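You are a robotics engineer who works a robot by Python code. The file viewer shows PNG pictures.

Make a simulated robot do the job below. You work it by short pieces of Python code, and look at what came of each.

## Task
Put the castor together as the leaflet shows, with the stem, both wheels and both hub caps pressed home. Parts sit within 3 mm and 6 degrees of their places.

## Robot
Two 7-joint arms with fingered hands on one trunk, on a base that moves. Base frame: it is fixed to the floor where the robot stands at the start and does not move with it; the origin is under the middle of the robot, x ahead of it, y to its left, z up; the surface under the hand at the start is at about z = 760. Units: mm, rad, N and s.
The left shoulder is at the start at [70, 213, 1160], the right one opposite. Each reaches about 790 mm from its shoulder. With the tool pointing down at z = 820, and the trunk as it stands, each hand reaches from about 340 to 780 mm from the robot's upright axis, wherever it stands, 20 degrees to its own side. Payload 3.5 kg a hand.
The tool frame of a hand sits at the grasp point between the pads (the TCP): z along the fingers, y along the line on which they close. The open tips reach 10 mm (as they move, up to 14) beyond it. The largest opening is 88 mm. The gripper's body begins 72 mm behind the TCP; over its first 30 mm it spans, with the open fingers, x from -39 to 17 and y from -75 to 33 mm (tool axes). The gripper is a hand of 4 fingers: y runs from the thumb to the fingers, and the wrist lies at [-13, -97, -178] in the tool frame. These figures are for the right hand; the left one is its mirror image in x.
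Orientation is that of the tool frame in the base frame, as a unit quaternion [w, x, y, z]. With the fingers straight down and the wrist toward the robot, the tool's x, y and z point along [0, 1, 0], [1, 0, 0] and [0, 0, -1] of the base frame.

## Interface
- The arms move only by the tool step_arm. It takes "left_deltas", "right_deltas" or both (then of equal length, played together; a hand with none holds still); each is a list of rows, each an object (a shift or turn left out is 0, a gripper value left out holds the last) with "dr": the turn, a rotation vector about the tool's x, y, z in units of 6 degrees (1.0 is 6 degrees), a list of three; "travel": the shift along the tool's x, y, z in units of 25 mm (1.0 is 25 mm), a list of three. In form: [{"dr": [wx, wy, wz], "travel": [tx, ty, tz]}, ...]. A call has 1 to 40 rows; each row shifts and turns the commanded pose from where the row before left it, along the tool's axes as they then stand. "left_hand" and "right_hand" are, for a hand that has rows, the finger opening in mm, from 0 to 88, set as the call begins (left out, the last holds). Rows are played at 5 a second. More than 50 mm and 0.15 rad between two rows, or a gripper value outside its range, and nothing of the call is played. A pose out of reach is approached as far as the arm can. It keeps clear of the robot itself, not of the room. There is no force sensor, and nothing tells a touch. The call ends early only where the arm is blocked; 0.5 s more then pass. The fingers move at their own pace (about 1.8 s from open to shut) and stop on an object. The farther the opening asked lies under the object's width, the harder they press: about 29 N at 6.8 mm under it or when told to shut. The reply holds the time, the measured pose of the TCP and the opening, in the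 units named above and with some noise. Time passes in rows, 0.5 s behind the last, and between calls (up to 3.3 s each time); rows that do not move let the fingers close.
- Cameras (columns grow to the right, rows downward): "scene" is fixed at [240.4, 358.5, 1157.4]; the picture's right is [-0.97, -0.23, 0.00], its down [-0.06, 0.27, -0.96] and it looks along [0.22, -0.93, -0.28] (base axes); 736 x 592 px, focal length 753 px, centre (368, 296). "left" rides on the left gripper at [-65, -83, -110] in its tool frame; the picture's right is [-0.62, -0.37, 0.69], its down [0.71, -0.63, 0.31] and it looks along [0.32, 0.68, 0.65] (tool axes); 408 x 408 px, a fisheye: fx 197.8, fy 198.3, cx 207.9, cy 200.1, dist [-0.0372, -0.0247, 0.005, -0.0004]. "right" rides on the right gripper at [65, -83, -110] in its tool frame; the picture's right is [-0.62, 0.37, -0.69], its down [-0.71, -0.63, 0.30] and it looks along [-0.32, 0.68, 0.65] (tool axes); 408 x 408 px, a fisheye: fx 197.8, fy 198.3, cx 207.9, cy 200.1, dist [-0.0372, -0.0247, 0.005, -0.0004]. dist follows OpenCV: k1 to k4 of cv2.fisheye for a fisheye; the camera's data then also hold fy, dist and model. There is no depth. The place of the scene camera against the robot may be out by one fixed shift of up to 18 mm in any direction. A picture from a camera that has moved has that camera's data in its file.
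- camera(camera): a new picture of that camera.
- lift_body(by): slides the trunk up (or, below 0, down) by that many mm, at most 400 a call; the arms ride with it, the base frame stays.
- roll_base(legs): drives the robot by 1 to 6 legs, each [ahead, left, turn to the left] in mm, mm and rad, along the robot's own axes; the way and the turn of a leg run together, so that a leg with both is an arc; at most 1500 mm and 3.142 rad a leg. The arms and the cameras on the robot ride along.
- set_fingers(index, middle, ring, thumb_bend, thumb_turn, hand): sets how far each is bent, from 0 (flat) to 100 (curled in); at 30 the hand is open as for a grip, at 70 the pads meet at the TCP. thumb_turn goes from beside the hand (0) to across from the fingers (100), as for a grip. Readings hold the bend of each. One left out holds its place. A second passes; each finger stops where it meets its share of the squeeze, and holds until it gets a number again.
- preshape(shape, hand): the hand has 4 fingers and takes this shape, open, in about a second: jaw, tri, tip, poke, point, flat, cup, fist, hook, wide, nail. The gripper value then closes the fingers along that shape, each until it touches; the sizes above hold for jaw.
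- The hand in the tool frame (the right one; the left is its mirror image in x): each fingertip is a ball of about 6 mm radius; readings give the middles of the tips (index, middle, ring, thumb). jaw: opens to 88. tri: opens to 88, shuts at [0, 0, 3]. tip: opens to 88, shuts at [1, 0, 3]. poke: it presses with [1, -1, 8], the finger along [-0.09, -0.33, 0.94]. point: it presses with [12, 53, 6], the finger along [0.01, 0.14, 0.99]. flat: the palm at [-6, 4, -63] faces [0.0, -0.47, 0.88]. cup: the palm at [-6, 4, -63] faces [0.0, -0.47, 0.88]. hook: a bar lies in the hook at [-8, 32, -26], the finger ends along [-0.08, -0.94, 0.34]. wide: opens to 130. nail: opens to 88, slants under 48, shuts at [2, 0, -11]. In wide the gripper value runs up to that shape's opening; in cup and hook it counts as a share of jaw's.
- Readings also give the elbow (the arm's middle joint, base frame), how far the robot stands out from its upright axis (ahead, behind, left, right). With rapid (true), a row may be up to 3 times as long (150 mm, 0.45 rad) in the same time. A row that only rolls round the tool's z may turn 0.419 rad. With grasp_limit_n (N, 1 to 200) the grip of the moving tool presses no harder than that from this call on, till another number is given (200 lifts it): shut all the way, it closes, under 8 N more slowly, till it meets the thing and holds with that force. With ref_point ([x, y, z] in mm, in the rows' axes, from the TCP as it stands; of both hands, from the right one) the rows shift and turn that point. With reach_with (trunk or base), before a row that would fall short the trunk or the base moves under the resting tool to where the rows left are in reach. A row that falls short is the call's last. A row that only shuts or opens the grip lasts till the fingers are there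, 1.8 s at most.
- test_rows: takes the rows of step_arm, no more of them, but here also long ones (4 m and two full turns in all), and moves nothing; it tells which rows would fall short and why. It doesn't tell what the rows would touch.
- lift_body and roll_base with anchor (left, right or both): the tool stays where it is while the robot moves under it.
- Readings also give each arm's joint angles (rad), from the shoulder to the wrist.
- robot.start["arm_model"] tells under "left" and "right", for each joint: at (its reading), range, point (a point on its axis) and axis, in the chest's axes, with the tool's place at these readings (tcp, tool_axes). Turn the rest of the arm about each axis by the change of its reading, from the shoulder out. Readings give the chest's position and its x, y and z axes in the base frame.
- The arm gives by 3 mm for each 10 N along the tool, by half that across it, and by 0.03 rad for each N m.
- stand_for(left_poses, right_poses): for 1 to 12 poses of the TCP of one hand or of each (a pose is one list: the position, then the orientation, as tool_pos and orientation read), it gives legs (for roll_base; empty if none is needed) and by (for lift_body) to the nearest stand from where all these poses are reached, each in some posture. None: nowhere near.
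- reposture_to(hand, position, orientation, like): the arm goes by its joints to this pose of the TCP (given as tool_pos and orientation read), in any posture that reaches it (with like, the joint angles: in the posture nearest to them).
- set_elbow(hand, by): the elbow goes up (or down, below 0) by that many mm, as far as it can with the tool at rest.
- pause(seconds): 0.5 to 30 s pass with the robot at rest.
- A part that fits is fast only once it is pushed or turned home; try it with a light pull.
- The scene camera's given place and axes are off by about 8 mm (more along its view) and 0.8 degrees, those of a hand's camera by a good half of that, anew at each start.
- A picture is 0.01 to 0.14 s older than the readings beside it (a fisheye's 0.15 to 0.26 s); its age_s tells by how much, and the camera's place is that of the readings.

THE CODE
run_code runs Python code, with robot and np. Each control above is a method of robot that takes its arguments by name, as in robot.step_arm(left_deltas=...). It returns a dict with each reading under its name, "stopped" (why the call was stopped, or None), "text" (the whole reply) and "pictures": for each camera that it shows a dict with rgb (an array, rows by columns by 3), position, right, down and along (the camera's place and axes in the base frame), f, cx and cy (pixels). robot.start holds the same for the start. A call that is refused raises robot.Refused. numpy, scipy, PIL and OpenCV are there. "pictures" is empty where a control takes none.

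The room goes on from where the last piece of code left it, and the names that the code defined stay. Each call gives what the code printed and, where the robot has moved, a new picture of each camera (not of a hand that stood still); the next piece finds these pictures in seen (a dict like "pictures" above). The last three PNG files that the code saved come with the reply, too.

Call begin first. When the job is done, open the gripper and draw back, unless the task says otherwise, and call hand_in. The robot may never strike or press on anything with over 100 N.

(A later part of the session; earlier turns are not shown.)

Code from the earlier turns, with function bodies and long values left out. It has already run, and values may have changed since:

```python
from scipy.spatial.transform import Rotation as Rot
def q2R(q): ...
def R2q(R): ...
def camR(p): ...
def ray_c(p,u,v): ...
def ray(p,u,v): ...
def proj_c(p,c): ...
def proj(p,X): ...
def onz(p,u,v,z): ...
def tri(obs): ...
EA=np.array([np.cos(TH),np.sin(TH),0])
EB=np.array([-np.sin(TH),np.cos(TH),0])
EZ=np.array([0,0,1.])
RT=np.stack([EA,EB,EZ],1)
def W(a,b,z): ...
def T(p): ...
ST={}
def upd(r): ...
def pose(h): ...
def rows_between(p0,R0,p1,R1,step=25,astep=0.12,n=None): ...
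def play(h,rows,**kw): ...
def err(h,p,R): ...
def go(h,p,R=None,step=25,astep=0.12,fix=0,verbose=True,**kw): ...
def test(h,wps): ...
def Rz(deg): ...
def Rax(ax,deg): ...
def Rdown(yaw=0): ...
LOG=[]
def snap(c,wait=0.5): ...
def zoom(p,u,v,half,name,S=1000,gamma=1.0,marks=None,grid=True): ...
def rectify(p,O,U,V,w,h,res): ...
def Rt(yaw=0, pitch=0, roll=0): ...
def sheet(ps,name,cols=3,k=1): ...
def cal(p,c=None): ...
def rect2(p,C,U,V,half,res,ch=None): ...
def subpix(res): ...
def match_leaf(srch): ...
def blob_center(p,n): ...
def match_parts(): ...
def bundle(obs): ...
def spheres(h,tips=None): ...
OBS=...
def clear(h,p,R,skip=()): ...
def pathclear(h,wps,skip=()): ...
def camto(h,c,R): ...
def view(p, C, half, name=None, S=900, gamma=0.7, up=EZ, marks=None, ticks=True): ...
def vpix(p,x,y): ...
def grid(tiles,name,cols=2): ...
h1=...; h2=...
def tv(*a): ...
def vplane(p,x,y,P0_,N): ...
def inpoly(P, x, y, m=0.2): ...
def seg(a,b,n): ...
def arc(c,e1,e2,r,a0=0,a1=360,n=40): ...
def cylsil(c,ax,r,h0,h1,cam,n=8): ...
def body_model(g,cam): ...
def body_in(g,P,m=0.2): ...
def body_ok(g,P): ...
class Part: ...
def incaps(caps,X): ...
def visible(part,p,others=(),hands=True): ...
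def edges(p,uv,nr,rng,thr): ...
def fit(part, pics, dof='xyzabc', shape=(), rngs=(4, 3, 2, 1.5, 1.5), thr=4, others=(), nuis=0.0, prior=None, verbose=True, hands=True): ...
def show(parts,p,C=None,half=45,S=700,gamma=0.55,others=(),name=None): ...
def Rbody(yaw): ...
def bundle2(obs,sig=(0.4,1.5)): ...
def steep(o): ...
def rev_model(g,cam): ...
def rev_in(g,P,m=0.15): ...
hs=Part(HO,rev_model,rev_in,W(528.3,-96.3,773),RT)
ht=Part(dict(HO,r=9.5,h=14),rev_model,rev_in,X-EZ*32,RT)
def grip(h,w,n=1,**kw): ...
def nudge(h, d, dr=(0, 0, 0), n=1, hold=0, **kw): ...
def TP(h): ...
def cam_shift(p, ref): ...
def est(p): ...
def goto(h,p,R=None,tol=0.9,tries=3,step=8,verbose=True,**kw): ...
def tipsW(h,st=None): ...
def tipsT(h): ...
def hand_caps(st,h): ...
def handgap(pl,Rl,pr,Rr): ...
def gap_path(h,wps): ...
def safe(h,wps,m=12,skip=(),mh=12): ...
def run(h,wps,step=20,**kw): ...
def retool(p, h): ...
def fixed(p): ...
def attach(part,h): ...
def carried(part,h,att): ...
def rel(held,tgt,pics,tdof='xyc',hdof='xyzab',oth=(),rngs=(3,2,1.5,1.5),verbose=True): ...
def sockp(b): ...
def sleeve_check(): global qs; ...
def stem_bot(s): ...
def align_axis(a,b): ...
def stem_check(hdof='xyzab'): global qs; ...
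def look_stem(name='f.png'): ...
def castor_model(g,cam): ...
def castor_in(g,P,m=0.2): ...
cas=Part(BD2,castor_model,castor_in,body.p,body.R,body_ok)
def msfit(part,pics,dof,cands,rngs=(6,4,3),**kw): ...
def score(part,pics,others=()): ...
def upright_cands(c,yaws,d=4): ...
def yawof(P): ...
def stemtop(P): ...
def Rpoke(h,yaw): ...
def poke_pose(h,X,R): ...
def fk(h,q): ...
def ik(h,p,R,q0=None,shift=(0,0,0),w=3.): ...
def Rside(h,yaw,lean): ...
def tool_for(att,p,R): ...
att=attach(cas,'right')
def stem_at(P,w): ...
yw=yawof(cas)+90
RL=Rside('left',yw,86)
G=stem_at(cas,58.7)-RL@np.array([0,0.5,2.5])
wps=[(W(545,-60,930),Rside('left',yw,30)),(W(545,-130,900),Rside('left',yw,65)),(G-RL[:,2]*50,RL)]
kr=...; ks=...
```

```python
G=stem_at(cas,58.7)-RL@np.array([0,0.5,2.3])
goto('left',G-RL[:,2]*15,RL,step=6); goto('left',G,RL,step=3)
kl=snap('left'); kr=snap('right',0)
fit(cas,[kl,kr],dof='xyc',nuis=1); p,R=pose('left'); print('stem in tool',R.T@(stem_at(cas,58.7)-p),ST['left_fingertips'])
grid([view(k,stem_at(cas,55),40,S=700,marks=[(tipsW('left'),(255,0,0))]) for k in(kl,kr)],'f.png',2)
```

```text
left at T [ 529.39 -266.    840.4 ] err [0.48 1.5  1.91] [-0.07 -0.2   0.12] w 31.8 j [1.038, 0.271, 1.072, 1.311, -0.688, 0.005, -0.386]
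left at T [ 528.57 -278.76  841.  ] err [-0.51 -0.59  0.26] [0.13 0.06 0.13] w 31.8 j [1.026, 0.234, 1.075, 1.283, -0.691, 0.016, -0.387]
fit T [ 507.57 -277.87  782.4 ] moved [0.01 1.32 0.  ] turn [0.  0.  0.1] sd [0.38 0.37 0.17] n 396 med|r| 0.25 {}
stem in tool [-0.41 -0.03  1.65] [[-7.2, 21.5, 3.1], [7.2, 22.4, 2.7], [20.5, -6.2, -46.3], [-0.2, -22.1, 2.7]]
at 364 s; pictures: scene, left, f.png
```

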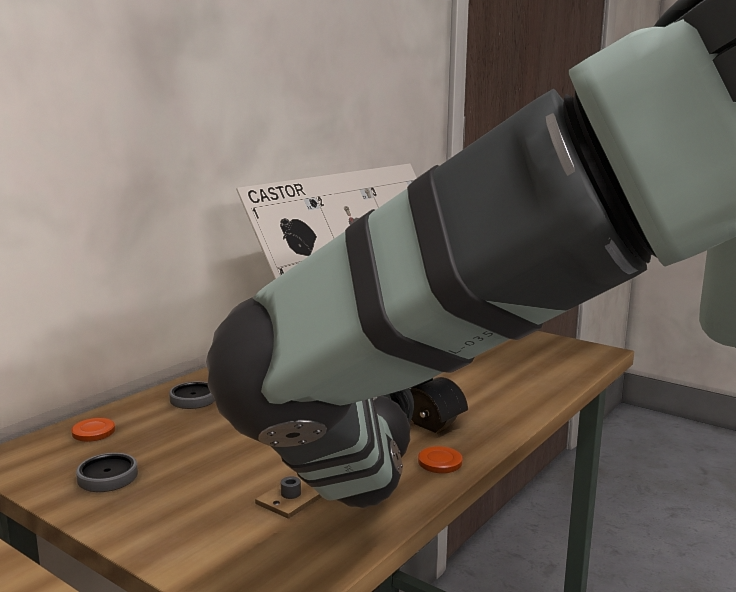

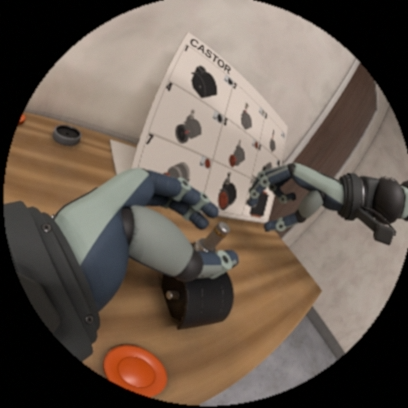

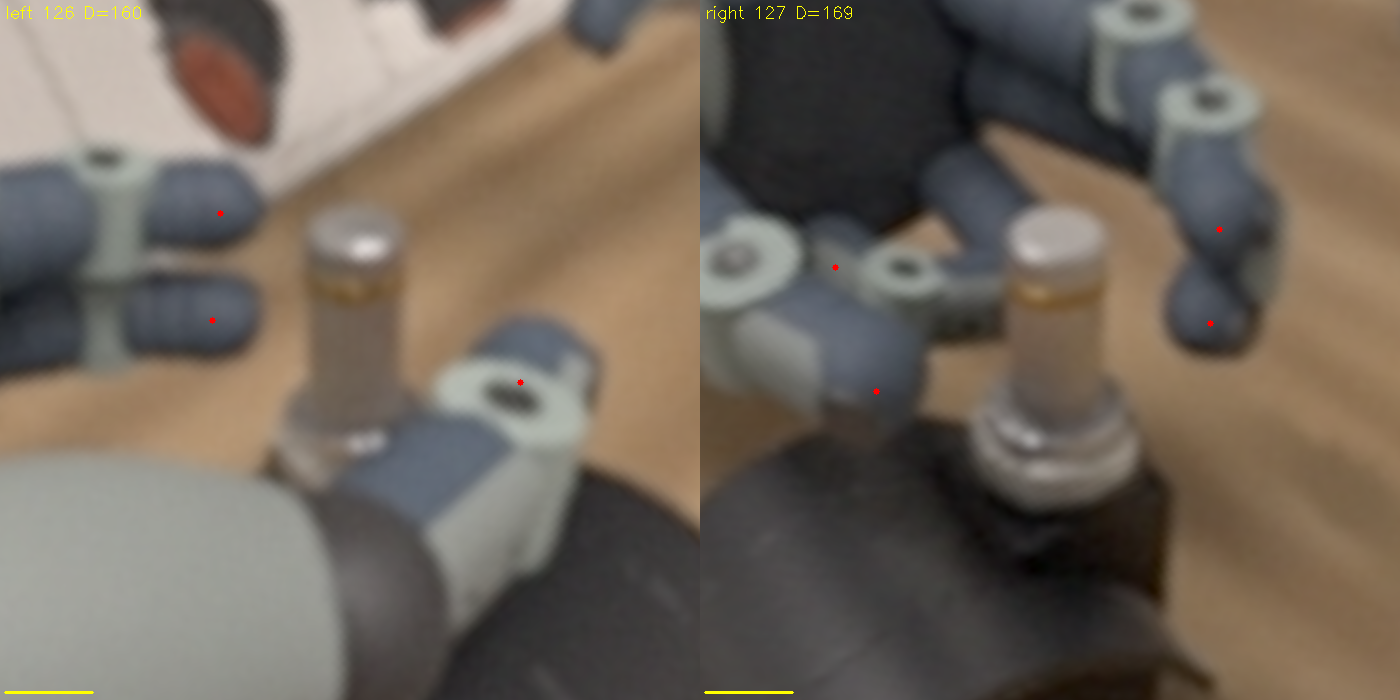

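```python
grip('left',0,n=12,grasp_limit_n=7)
grip('left',0,n=3,grasp_limit_n=13)
def track(P,h,cams=('left','right'),rngs=(6,4,3,2),half=60,C=None,name='f.png',dof='xyzabc',others=(),extra=()):
    global att,ks_
    ks_=[snap(c,0.5 if i==0 else 0) for i,c in enumerate(cams)]
    if h: carried(P,h,att)
    fit(P,ks_,dof=dof,rngs=rngs,others=others,verbose=False); fit(P,ks_,dof=dof,rngs=(2,1.5),nuis=1,others=others)
    print('X',T(P.R[:,0]),'Y',T(P.R[:,1]),'Z',T(P.R[:,2]),'score %.2f'%score(P,[fixed(k) for k in ks_],others))
    if h:
        new=attach(P,h); print(h,'in-hand change',new[0]-att[0],np.degrees(Rot.from_matrix(new[1]@att[1].T).as_rotvec()),'w',ST[h+'_gripper_width'],ST[h+'_fingertips']); att=new
    grid([show([P]+list(extra),fixed(k),C=P.p+P.R[:,2]*20 if C is None else C,half=half,S=600 if len(cams)>2 else 700) for k in ks_],name,len(cams))
att=attach(cas,'left')
track(cas,'left',name='f0.png')
nudge('left',(0,0,7),n=7,hold=2)
track(cas,'left')
```

```text
left ask 0 width 4.7 tips [[-8.1, 7.7, 3.3], [7.0, 7.5, 2.1], [20.8, -3.9, -54.9], [0.1, -10.9, 3.1]] [67.0, 69.0, 100.0, 67.0, 100.0]
left ask 0 width 5.4 tips [[-6.9, 8.4, 4.5], [7.9, 8.2, 3.3], [21.3, -3.3, -54.5], [0.1, -10.9, 3.1]] [68.0, 69.0, 100.0, 67.0, 100.0]
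fit T [ 505.03 -278.54  783.29] moved [-0.13  0.33 -0.1 ] turn [ 0.19 -0.48 -0.28] sd [0.39 0.39 0.37 0.15 0.21 0.17] n 386 med|r| 0.25 {}
X [ 0.98 -0.18 -0.02] Y [ 0.18  0.98 -0.03] Z [0.02 0.02 1.  ] score 0.57
left in-hand change [-0.98 -2.49  0.92] [ 3.84 -1.64 -0.76] w 5.4 [[-6.9, 8.4, 4.5], [7.9, 8.2, 3.3], [21.3, -3.3, -54.5], [0.1, -10.9, 3.1]]
fit T [ 507.05 -283.75  788.41] moved [-0.26  0.05 -0.41] turn [ 0.35 -0.76 -0.34] sd [0.39 0.39 0.36 0.15 0.17 0.17] n 397 med|r| 0.22 {}
X [ 0.98 -0.17  0.04] Y [ 0.18  0.98 -0.08] Z [-0.03  0.09  1.  ] score 0.59
left in-hand change [2.37 3.57 5.1 ] [-0.51 -3.44  3.17] w 3.6 [[-7.0, 7.6, 3.8], [6.6, 7.6, 2.9], [21.0, -3.1, -55.8], [-0.2, -10.3, 2.7]]
at 371 s; pictures: scene, left, f0.png, f.png
```

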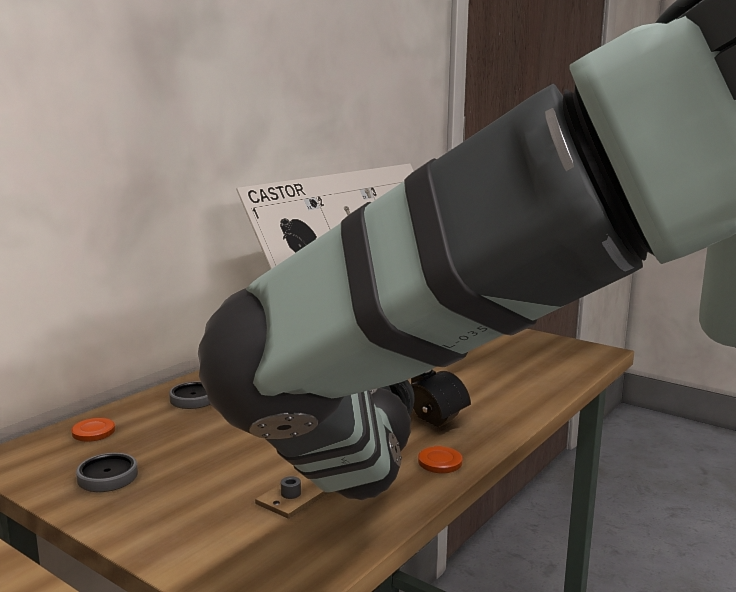

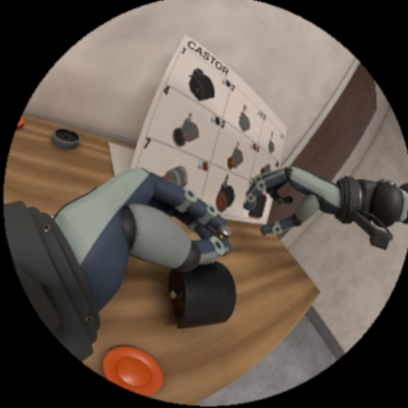

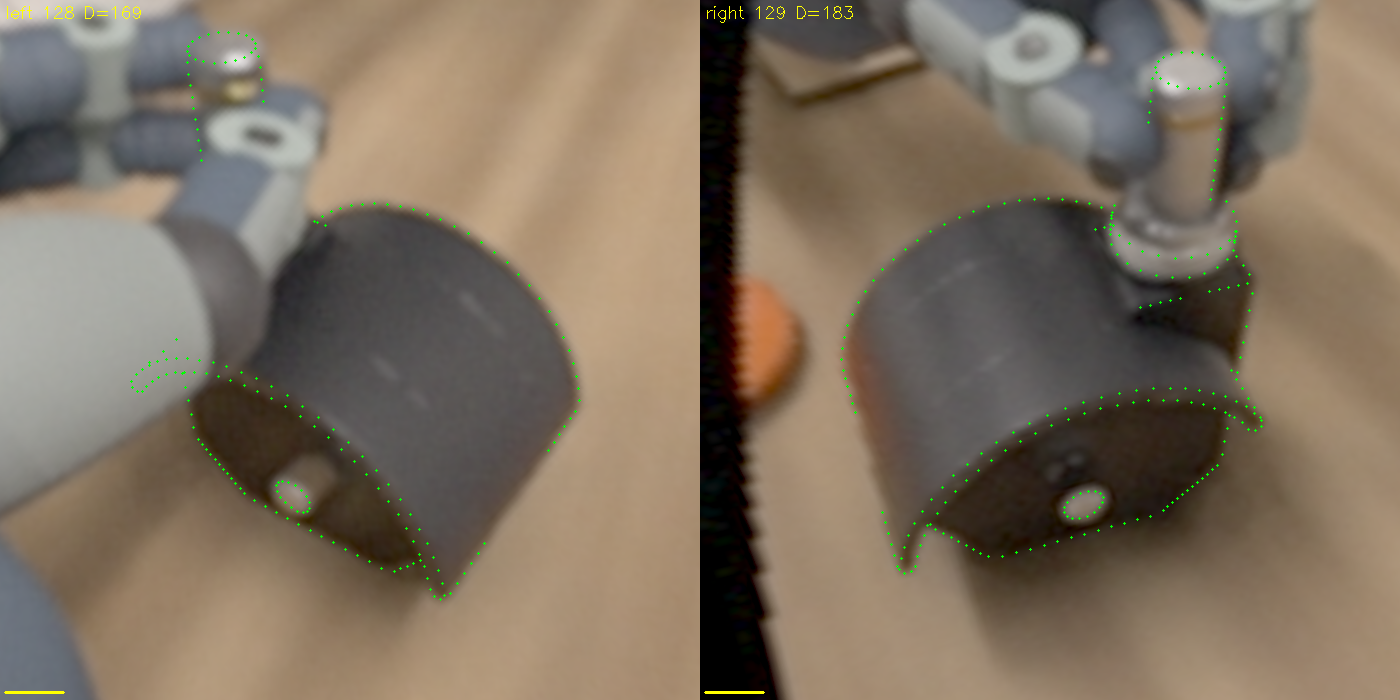

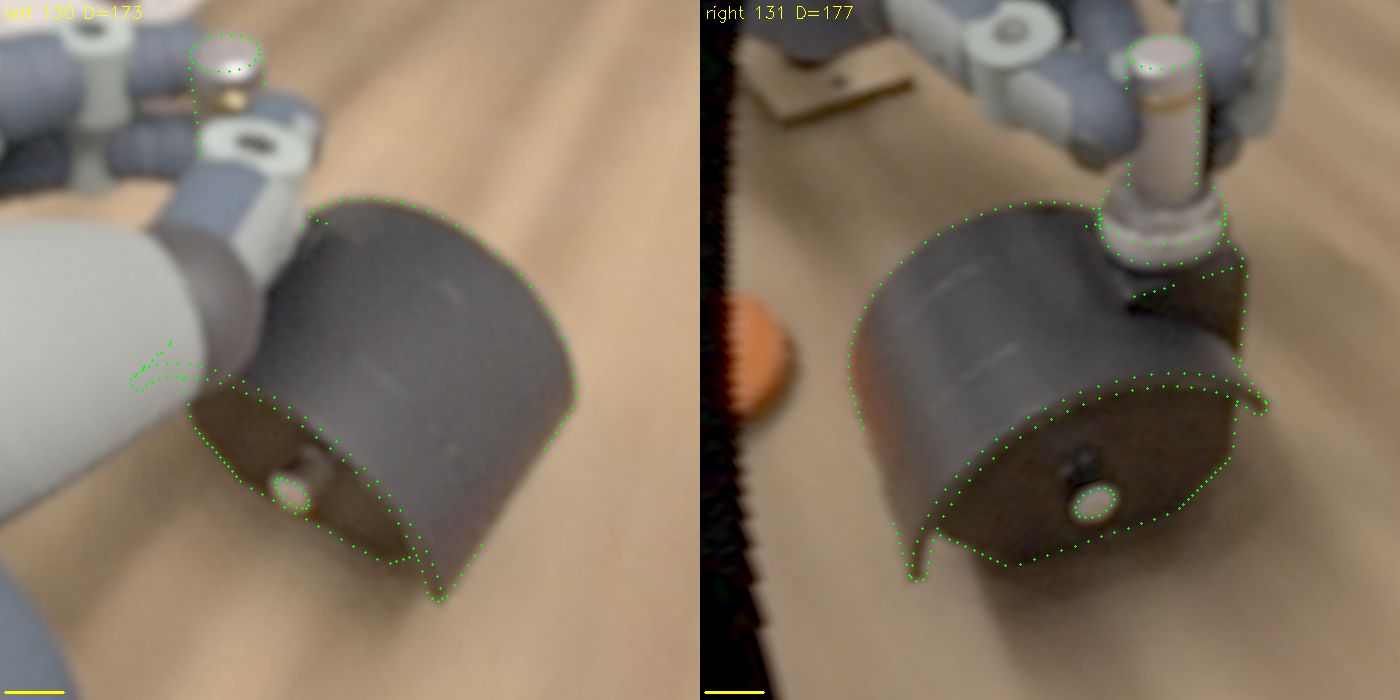

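```python
def lowest(P,R=None):
    R=P.R if R is None else R; X,_=P.model(P.g,np.array([0,0,500.])); return (X@R.T)[:,2].min()
ZT=760.7
p,R=pose('left'); print('stem in tool',R.T@(stem_at(cas,58.7)-p))
def Rroll(thX,ang): return Rz(thX)@Rax(EA,ang)@RT   # ang=90: body +Y up
print(T(Rroll(0,90)[:,1]),T(Rroll(0,90)[:,2]))
def roll_wps(thX,angs,a,b,gap):
    out=[]
    for an in angs:
        R=Rroll(thX,an); out.append(tool_for(att,W(a,b,ZT+gap-lowest(cas,R)),R))
    return out
wps=roll_wps(-10,[0,10,20,30,40],507,-245,8)
wps[0]=tool_for(att,W(507,-275,792),Rroll(-10,0))
def slow(h,wps,step=6,astep=0.04,**kw):
    p0,R0=pose(h); rows=[]
    for p,R in wps: rows+=rows_between(p0,R0,np.array(p,float),R,step,astep); p0,R0=np.array(p,float),R
    r=play(h,rows,**kw); e,a=err(h,p0,R0); print(h,'at T',TP(h),'err',T(e),T(a),'j',ST[h+'_joint angles']); return r
if safe('left',wps,m=5,skip=('body',)):
    slow('left',wps); track(cas,'left')
    p,R=pose('left'); print('stem in tool',R.T@(stem_at(cas,58.7)-p),'gap',cas.p[2]+lowest(cas)-ZT)
```

```text
stem in tool [ 1.02 -1.19  3.77]
[-0. -0.  1.] [ 0. -1. -0.]
OK [array([ 529.21, -275.22,  852.24]), array([ 527.39, -255.58,  851.75]), array([ 525.6 , -265.73,  850.4 ]), array([ 523.9 , -275.37,  846.57]), array([ 522.34, -284.19,  840.37])] [(23.9, 'holder', 13), (36.0, 'holder', 13), (51.0, 'holder', 13), (67.8, 'table', 8), (66.9, 'table', 1)] [(98.8, 0, 0), (100.3, 0, 4), (109.3, 0, 0), (97.6, 4, 4), (85.5, 4, 4)] every row is in reach
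left at T [ 522.54 -282.45  840.7 ] err [-0.2  -1.75 -0.33] [-0.02 -0.25 -0.17] j [1.503, 0.145, 1.075, 1.658, 0.208, 0.597, -0.262]
fit T [ 507.09 -246.36  783.82] moved [ 0.02 -0.39  0.79] turn [-0.17 -0.65 -0.55] sd [0.45 0.46 0.53 0.26 0.26 0.25] n 227 med|r| 0.33 {}
X [ 0.99 -0.14 -0.02] Y [0.13 0.83 0.54] Z [-0.06 -0.54  0.84] score 0.32
left in-hand change [3.81 0.01 8.9 ] [-0.39 -6.99 -1.9 ] w 3.5 [[-7.0, 7.6, 3.8], [7.0, 7.4, 3.1], [21.0, -3.1, -55.8], [-1.4, -9.7, 2.7]]
stem in tool [6.89 0.66 5.47] gap -0.9010367770305265
at 377 s; pictures: scene, left, f.png
```

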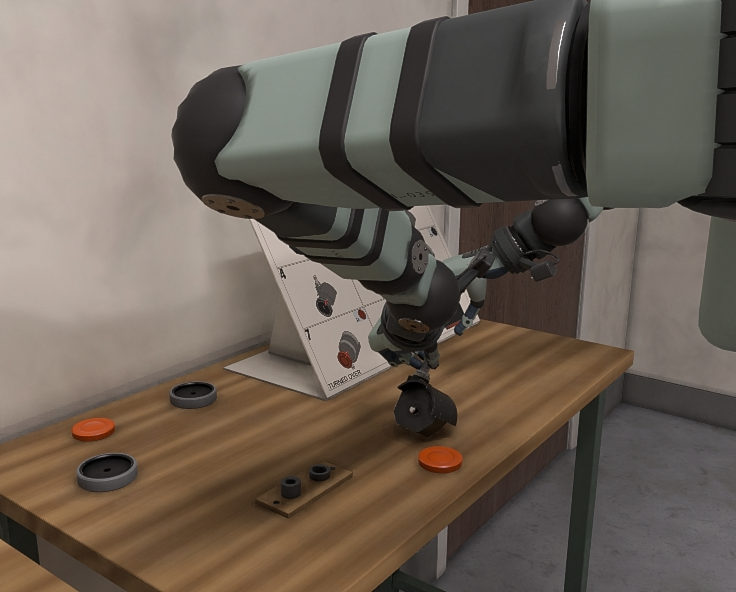

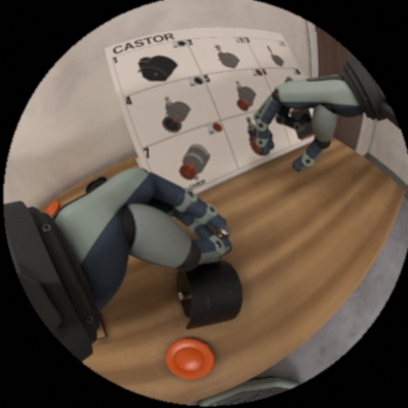

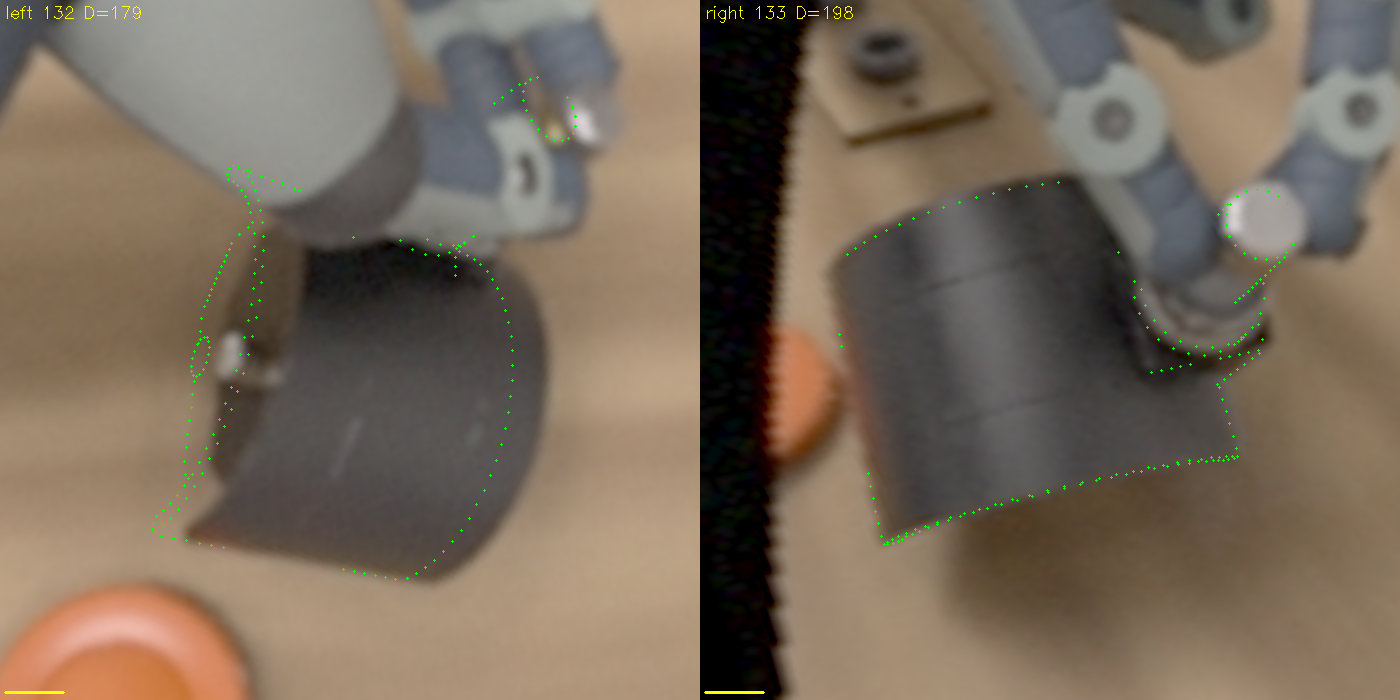

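```python
def refit_stemgrip(P,h,pics,rot=(0,8,-8),seed=None,loc=(0.5,-1,3.5)):
    p,R=pose(h); gp=p+R@np.array(loc); cands=[]; R0=P.R.copy()
    for ax in range(3):
        for an in rot:
            if an==0 and ax: continue
            Rn=R0@Rax(np.eye(3)[ax],an); cands.append((gp-Rn@np.array([P.g['so'],0,58.7]),Rn))
    msfit(P,pics,'xyzabc',cands,rngs=(5,4,3,2)); fit(P,pics,rngs=(2,1.5),nuis=1)
    print('stem in tool',R.T@(stem_at(P,58.7)-p),'gap',P.p[2]+lowest(P)-ZT,'X',T(P.R[:,0]),'Y',T(P.R[:,1]))
ks=snap('scene',0); pics=ks_+[ks]
refit_stemgrip(cas,'left',pics); att=attach(cas,'left')
grid([show(cas,fixed(k),C=cas.p+cas.R[:,2]*20,half=60,S=600) for k in pics],'f.png',3)
```

```text
best score 0.49
fit T [ 505.52 -250.44  787.82] moved [-0.06  0.05  0.04] turn [ 0.49 -0.35 -0.18] sd [0.4  0.41 0.4  0.15 0.18 0.17] n 562 med|r| 0.25 {}
stem in tool [ 0.69 -1.32  5.56] gap 3.3308335363240076 X [ 0.99 -0.15 -0.  ] Y [0.13 0.83 0.55]
at 377 s; pictures: f.png
```

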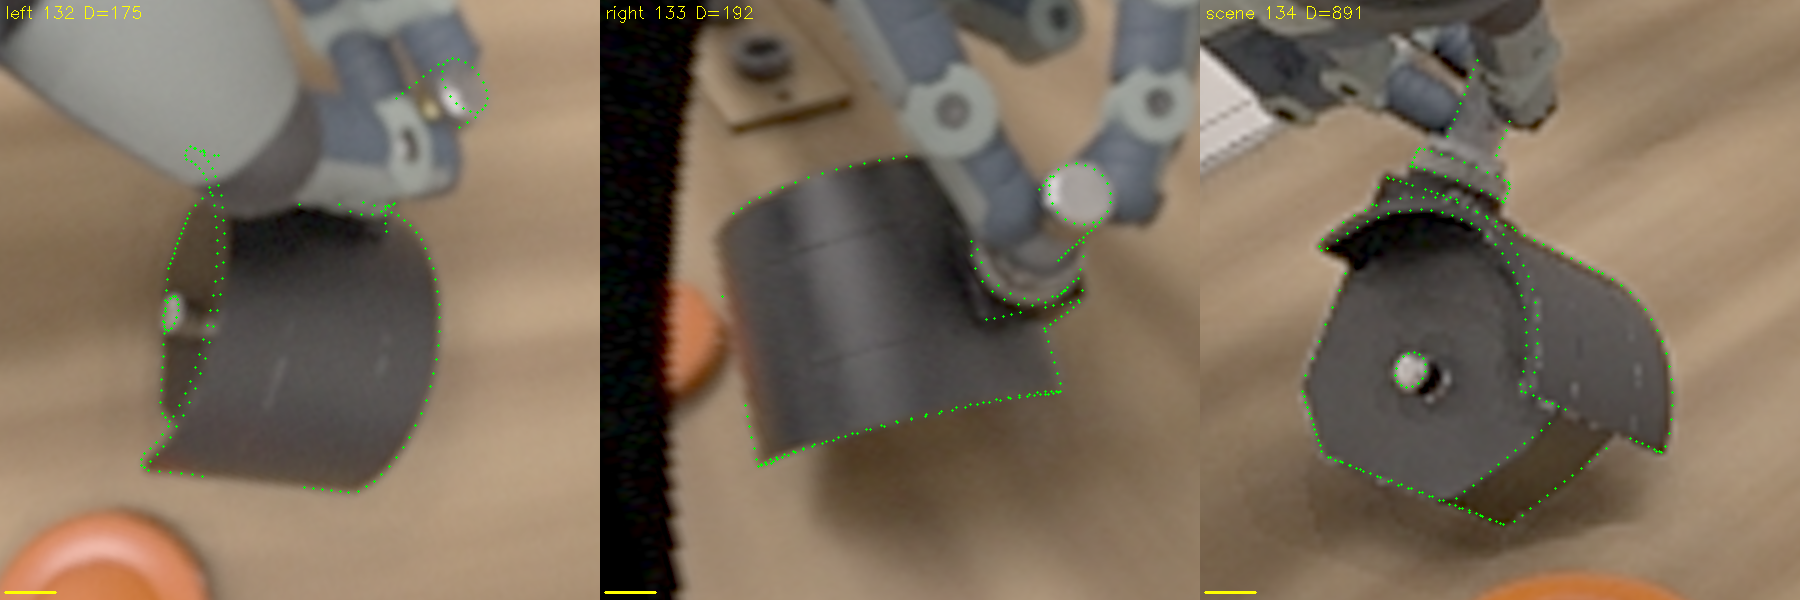

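```python
ang0=np.degrees(np.arcsin(T(cas.R[:,1])[2])); thX=np.degrees(np.arctan2(T(cas.R[:,0])[1],T(cas.R[:,0])[0])); print(ang0,thX)
pv1=np.array([0,-10.3,-21.6]); pv2=np.array([0,-24.7,3.1])
c1=cas.p+cas.R@pv1; c1[2]=ZT-0.3
c2=c1+Rroll(thX,59.8)@(pv2-pv1)
def piv(an):
    R=Rroll(thX,an); return ((c1-R@pv1) if an<59.8 else (c2-R@pv2)),R
angs=[ang0,40,46,53,60,67,74,80,85,89]
wps=[tool_for(att,*piv(a)) for a in angs]
go('right',W(560,-470,860),Rt(25,15),step=25)
if safe('left',wps,m=5,skip=('body',)):
    slow('left',wps,step=5,astep=0.04,left_hand=0,grasp_limit_n=9)
    kl=snap('left'); kr=snap('right',0); ks=snap('scene',0); carried(cas,'left',att); print(ST['left_fingertips'],ST['left_gripper_width'])
    refit_stemgrip(cas,'left',[kl,kr,ks],loc=(0.7,-1.3,5.5))
    grid([show(cas,fixed(k),C=cas.p+cas.R[:,2]*20,half=60,S=600) for k in (kl,kr,ks)],'f.png',3)
```

```text
33.38318185749404 -8.60090855393806
right at T [ 560.36 -471.4   859.7 ] err [-0.36  1.4   0.3 ] [0.03 0.11 0.23] w 27.9
NOT OK [array([ 522.85, -282.49,  837.76]), array([ 521.55, -291.09,  833.52]), array([ 520.44, -298.42,  828.82]), array([ 519.25, -306.31,  822.4 ]), array([ 518.18, -313.36,  815.16]), array([ 517.22, -319.71,  810.48]), array([ 516.35, -325.44,  805.06]), array([ 515.69, -329.8 ,  799.88]), array([ 515.21, -333.01,  795.23]), array([ 514.86, -335.28,  791.31])] [(63.9, 'table', 1), (60.1, 'table', 1), (55.9, 'table', 1), (50.1, 'table', 1), (43.6, 'table', 1), (39.7, 'table', 1), (34.6, 'table', 0), (28.7, 'table', 0), (23.6, 'table', 0), (19.2, 'table', 0)] [(156.7, 4, 4), (140.3, 15, 15), (118.6, 15, 15), (93.9, 15, 15), (71.1, 15, 15), (50.9, 15, 15), (35.2, 15, 15), (27.6, 15, 15), (26.6, 15, 15), (26.9, 15, 15)] left hand would fall short: row 8, 9, 10 (row 8: the arm would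 meet the robot's body; short by 6.0 mm and 0.105 rad; no clear posture reaches the last pose from here; it does with the base 0.0 mm ahead and -100.0 to the left; it does with the tool turned by [-0.506, -0.122, -0.105] rad about the base axes; with reach_with the robot looks for a place from which the rows are in reach)
at 378 s; pictures: scene, right
```

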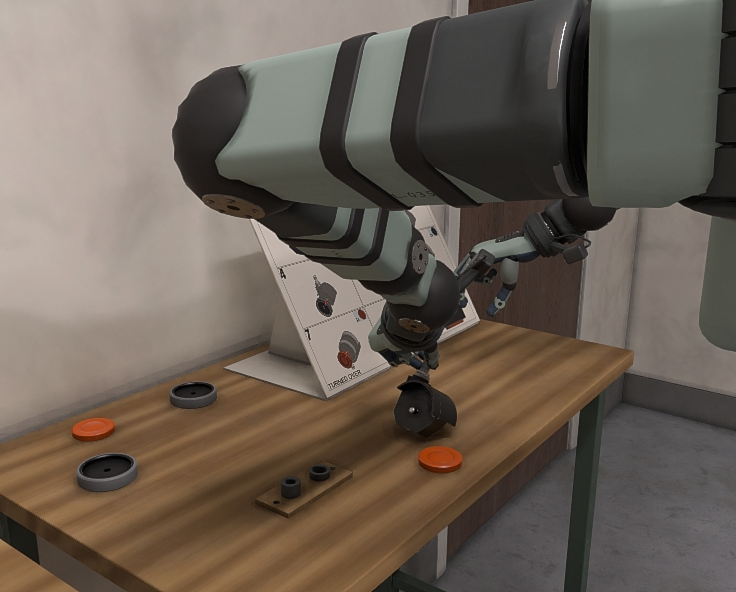

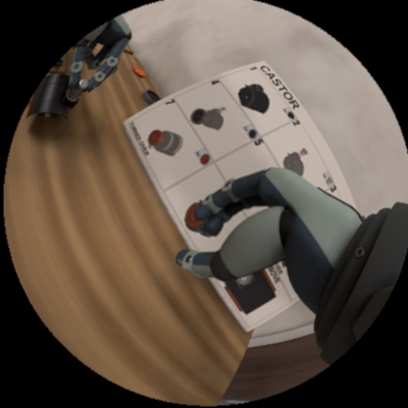

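```python
c1=c1+EB*60+EA*8; c2=c1+Rroll(thX,59.8)@(pv2-pv1)
gl=att[0]+att[1]@np.array([cas.g['so'],0,58.7])
def pivtool(an,lag=0,up=0):
    p,R=piv(an); Rh=Rroll(thX,an-lag)@att[1].T; return p+R@np.array([cas.g['so'],0,58.7])-Rh@gl+EZ*up,Rh
wps=[pivtool(ang0,0,4)]+[pivtool(a,max(0,(a-60)/29*12)) for a in angs]
if safe('left',wps,m=5,skip=('body',)):
    slow('left',wps,step=6,astep=0.04,left_hand=0,grasp_limit_n=9)
    kl=snap('left'); kr=snap('right',0); ks=snap('scene',0); cas.p,cas.R=piv(90); print(ST['left_fingertips'],ST['left_gripper_width'])
    refit_stemgrip(cas,'left',[kl,kr,ks],loc=(0.7,-1.3,5.5))
    grid([show(cas,fixed(k),C=cas.p+cas.R[:,2]*20,half=60,S=600) for k in (kl,kr,ks)],'f.png',3)
```

```text
OK [array([ 530.85, -222.49,  841.76]), array([ 530.85, -222.49,  837.76]), array([ 529.55, -231.09,  833.52]), array([ 528.44, -238.42,  828.82]), array([ 527.25, -246.31,  822.4 ]), array([ 526.18, -253.36,  815.16]), array([ 525.26, -259.42,  810.47]), array([ 524.44, -264.87,  805.09]), array([ 523.81, -269.  ,  799.99]), array([ 523.36, -272.02,  795.44]), array([ 523.03, -274.15,  791.62])] [(67.5, 'table', 1), (63.9, 'table', 1), (60.1, 'table', 1), (55.9, 'table', 1), (50.1, 'table', 1), (43.6, 'table', 1), (39.4, 'table', 1), (34.5, 'table', 1), (29.8, 'table', 1), (24.9, 'table', 0), (20.8, 'table', 0)] [(156.7, 4, 4), (212.6, 0, 4), (200.4, 15, 15), (178.7, 15, 15), (154.1, 15, 15), (131.1, 15, 15), (116.4, 15, 15), (103.4, 15, 15), (93.8, 15, 15), (87.3, 15, 15), (83.2, 15, 15)] every row is in reach
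left at T [ 521.79 -274.39  792.3 ] err [ 1.25  0.23 -0.68] [-0.36  0.08  0.13] j [1.478, -0.365, 1.157, 1.173, 1.121, 0.621, -0.173]
[[-8.2, 7.9, 3.9], [8.0, 7.1, 3.3], [21.0, -3.1, -55.8], [-0.2, -10.8, 3.2]] 5.2
best score 0.51
fit T [ 508.5  -211.81  784.44] moved [ 0.13  0.49 -0.62] turn [ 0.   -0.25  0.42] sd [0.44 0.49 0.47 0.19 0.19 0.24] n 460 med|r| 0.27 {}
stem in tool [ 1.53 -0.85  7.11] gap -0.9279575538012068 X [ 0.99 -0.14  0.  ] Y [0.   0.02 1.  ]
at 387 s; pictures: scene, left, f.png
```

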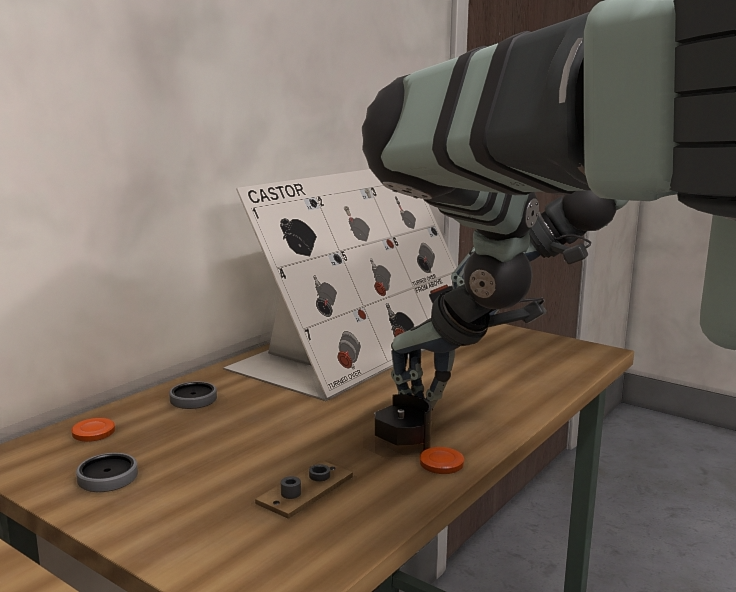

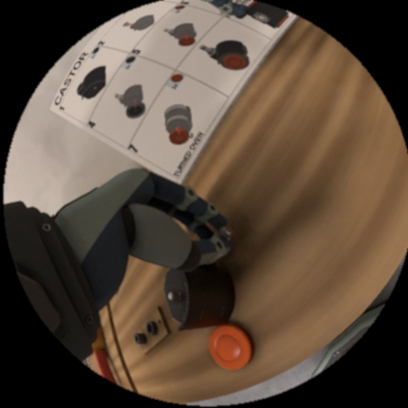

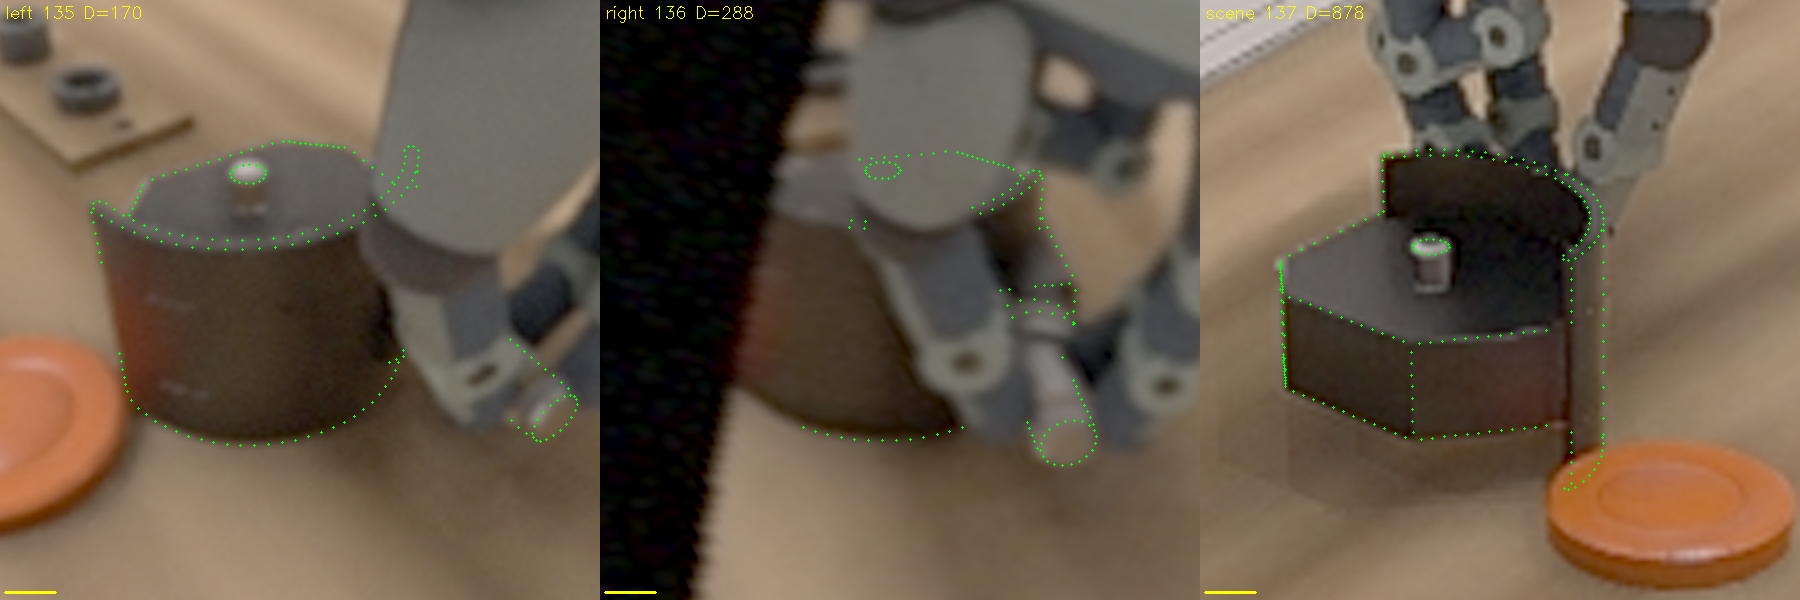

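```python
grip('left',28,n=5,grasp_limit_n=7)
def plate_model(g,cam):
    l,w,t=g['l'],g['w'],g['t']; E=[]; c=[(-w,0),(w,0),(w,l),(-w,l)]
    for (a,b),(d,e) in zip(c,c[1:]+c[:1]): E+=[seg([a,b,0],[d,e,0],16),seg([a,b,-t],[d,e,-t],16),seg([a,b,0],[a,b,-t],2)]
    return np.vstack([e[0] for e in E]),np.vstack([e[1] for e in E])
def plate_in(g,P,m=0.15): return (abs(P[...,0])<g['w']-m)&(P[...,1]>m)&(P[...,1]<g['l']-m)&(P[...,2]<-m/2)&(P[...,2]>-g['t']-3)
plate=Part(dict(l=103,w=22,t=5),plate_model,plate_in,W(528.4,-125.5,765.7),RT)
pp=[h1,h2,LOG[5],LOG[14],LOG[76],LOG[77],LOG[15],LOG[6],LOG[70]]
fit(plate,pp,dof='xyzc',shape=['l','w','t'],others=[hs,ht],nuis=1,rngs=(4,3,2,1.5),thr=3)
kl=snap('left'); kr=snap('right',0); ks=snap('scene',0)
cas.p[2]=785.2; cas.R=Rroll(-8,90); fit(cas,[kl,kr,ks],nuis=1,rngs=(4,3,2)); print(T(cas.R[:,0]),T(cas.R[:,1]),cas.p[2]+lowest(cas))
grid([show([plate,hs,ht],k,C=W(528,-100,766),half=45,S=600,gamma=0.9) for k in (h2,LOG[14],LOG[77])],'f.png',3)
```

```text
left ask 28 width 26.4 tips [[-7.0, 20.6, 5.0], [8.4, 18.7, 4.0], [20.9, -5.7, -46.2], [-0.7, -20.8, 2.9]] [57.0, 58.0, 95.0, 58.0, 100.0]
fit T [ 528.18 -124.14  765.8 ] moved [-0.22  1.36  0.1 ] turn [0.   0.   1.12] sd [0.25 0.21 0.37 0.08] n 1030 med|r| 0.12 {'l': np.float64(99.39), 'w': np.float64(21.71), 't': np.float64(0.0)}
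fit T [ 508.1  -212.22  785.09] moved [-0.4  -0.41 -0.11] turn [ 0.24 -0.12  0.57] sd [0.43 0.47 0.45 0.17 0.18 0.21] n 546 med|r| 0.32 {}
[ 0.99 -0.13  0.  ] [-0. -0.  1.] 760.2412599918237
at 389 s; pictures: scene, left, f.png
```

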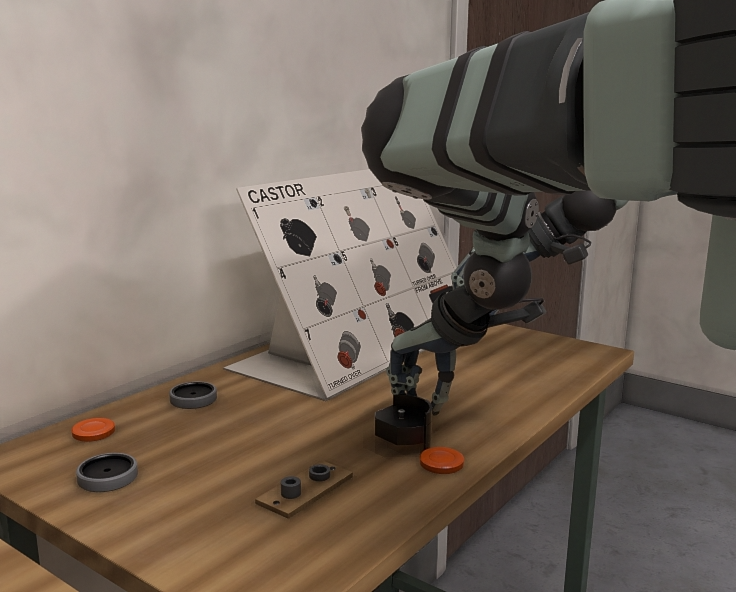

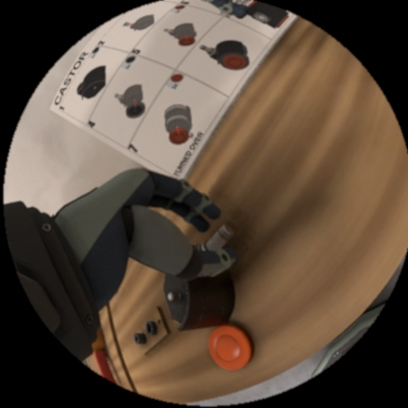

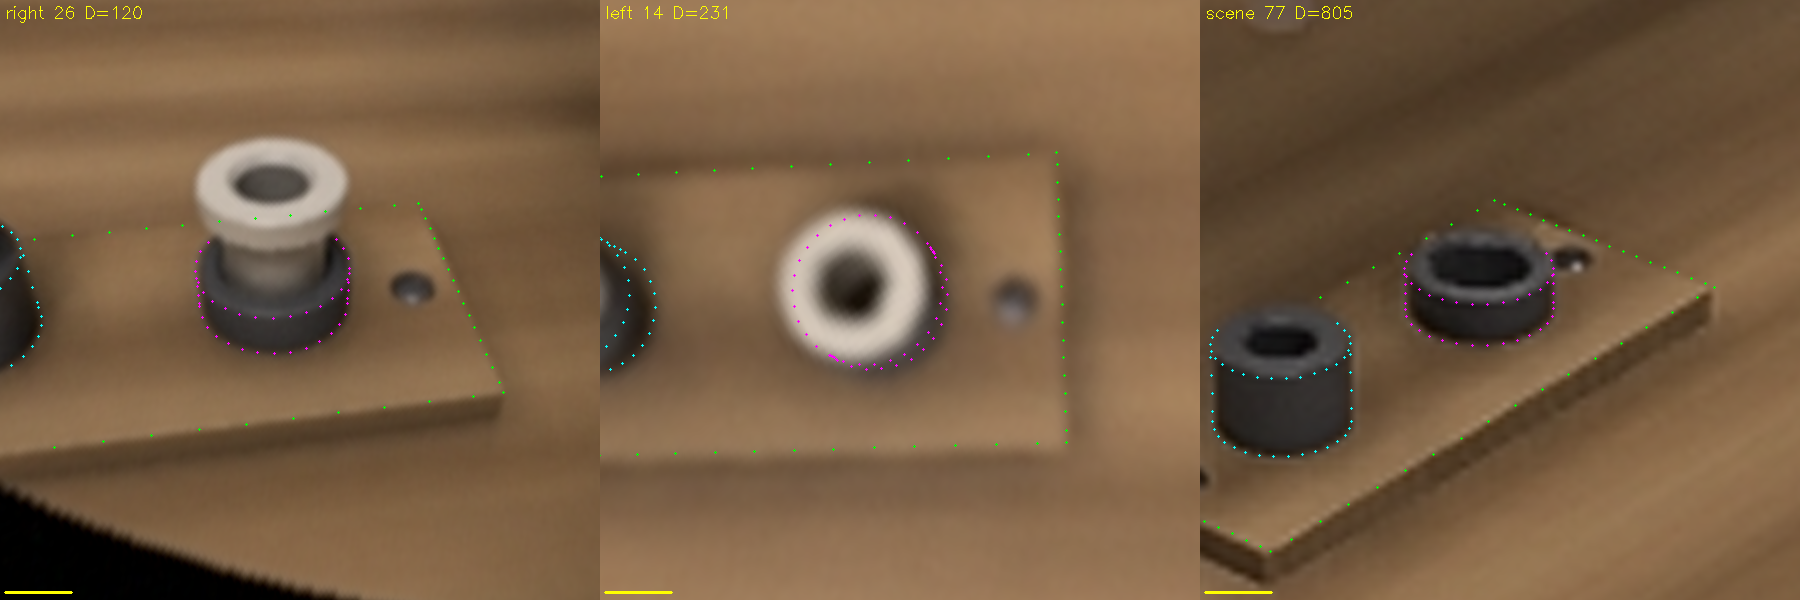

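```python
RL=Rt(-7.5); G=stem_at(cas,58.7)-RL@np.array([0.3,-1.0,1.0])
print(test('left',[(G,RL)]))
goto('left',G,RL,step=3)
grip('left',0,n=12,grasp_limit_n=7); grip('left',0,n=2,grasp_limit_n=10)
att=attach(cas,'left'); track(cas,'left',cams=('left','scene'),name='f0.png',rngs=(4,3,2))
def lying(thX,tilt,axle_ab):
    R=Rroll(thX,90+tilt); return W(*axle_ab,ZT-0.4-lowest(cas,R)),R
wps=[tool_for(att,*lying(-7,5,(511,-211))),tool_for(att,*lying(-5,5,(517,-190))),tool_for(att,*lying(-3,5,(515,-145)))]
if safe('left',wps,m=5,skip=('body',)):
    slow('left',wps,step=3); track(cas,'left',cams=('left','scene'))
    print('lower tip',T(cas.p-cas.R[:,1]*20.3),'stem in tool',att[0]+att[1]@np.array([cas.g['so'],0,58.7]))
```

```text
every row is in reach
left fingertips at the last pose, as now bent (base frame): [[385.0, -476.0, 781.0], [393.0, -461.0, 780.0], [378.0, -437.0, 830.0], [354.0, -448.0, 782.0]]
left at T [ 522.22 -273.11  786.6 ] err [-0.05 -0.44 -0.74] [ 0.14 -0.39  0.12] w 26.4 j [1.475, -0.319, 1.161, 1.194, 1.054, 0.579, -0.206]
left ask 0 width 3.3 tips [[-6.9, 6.1, 4.6], [6.9, 7.2, 3.0], [21.1, -3.7, -54.3], [0.1, -11.9, 3.3]] [67.0, 69.0, 100.0, 65.0, 100.0]
left ask 0 width 3.6 tips [[-6.8, 4.6, 4.0], [8.3, 6.0, 3.2], [21.1, -3.7, -54.3], [-0.8, -11.5, 3.2]] [69.0, 70.0, 100.0, 66.0, 100.0]
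fit T [ 507.18 -211.61  784.38] moved [-1.71  0.14  0.51] turn [-0.7  -0.31  0.44] sd [0.51 0.52 0.52 0.19 0.19 0.24] n 363 med|r| 0.25 {}
X [ 0.99 -0.14 -0.  ] Y [0.01 0.04 1.  ] Z [-0.14 -0.99  0.04] score 0.58
left in-hand change [ 0.47 -1.07  0.6 ] [ 0.39 -2.49  0.41] w 2.9 [[-6.8, 4.6, 4.0], [8.3, 6.0, 3.2], [21.1, -3.7, -54.3], [-0.8, -11.5, 3.2]]
OK [array([ 526.95, -271.67,  782.57]), array([ 535.06, -250.08,  782.57]), array([ 535.14, -204.41,  782.57])] [(10.8, 'table', 0), (10.8, 'table', 0), (10.8, 'table', 0)] [(81.1, 15, 15), (81.1, 15, 15), (98.2, 15, 15)] every row is in reach
left at T [ 534.57 -203.45  782.7 ] err [ 0.58 -0.96 -0.13] [ 0.14 -0.39 -0.15] j [1.417, -0.195, 1.248, 1.255, 1.241, 0.705, -0.204]
fit T [ 516.13 -143.12  785.27] moved [-1.36 -0.58  0.8 ] turn [-0.26 -0.25  0.02] sd [0.5  0.51 0.51 0.19 0.18 0.24] n 374 med|r| 0.27 {}
X [ 1.   -0.07  0.01] Y [-0.01  0.    1.  ] Z [-0.07 -1.    0.  ] score 0.60
left in-hand change [0.8  1.75 2.78] [-0.76 -4.91  0.83] w 1.7 [[-6.8, 4.6, 4.0], [6.5, 6.3, 4.1], [21.1, -3.7, -54.3], [-0.3, -10.2, 2.3]]
lower tip [ 516.24 -143.16  764.97] stem in tool [ 0.74 -1.51 -2.68]
at 402 s; pictures: scene, left, f0.png, f.png
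```

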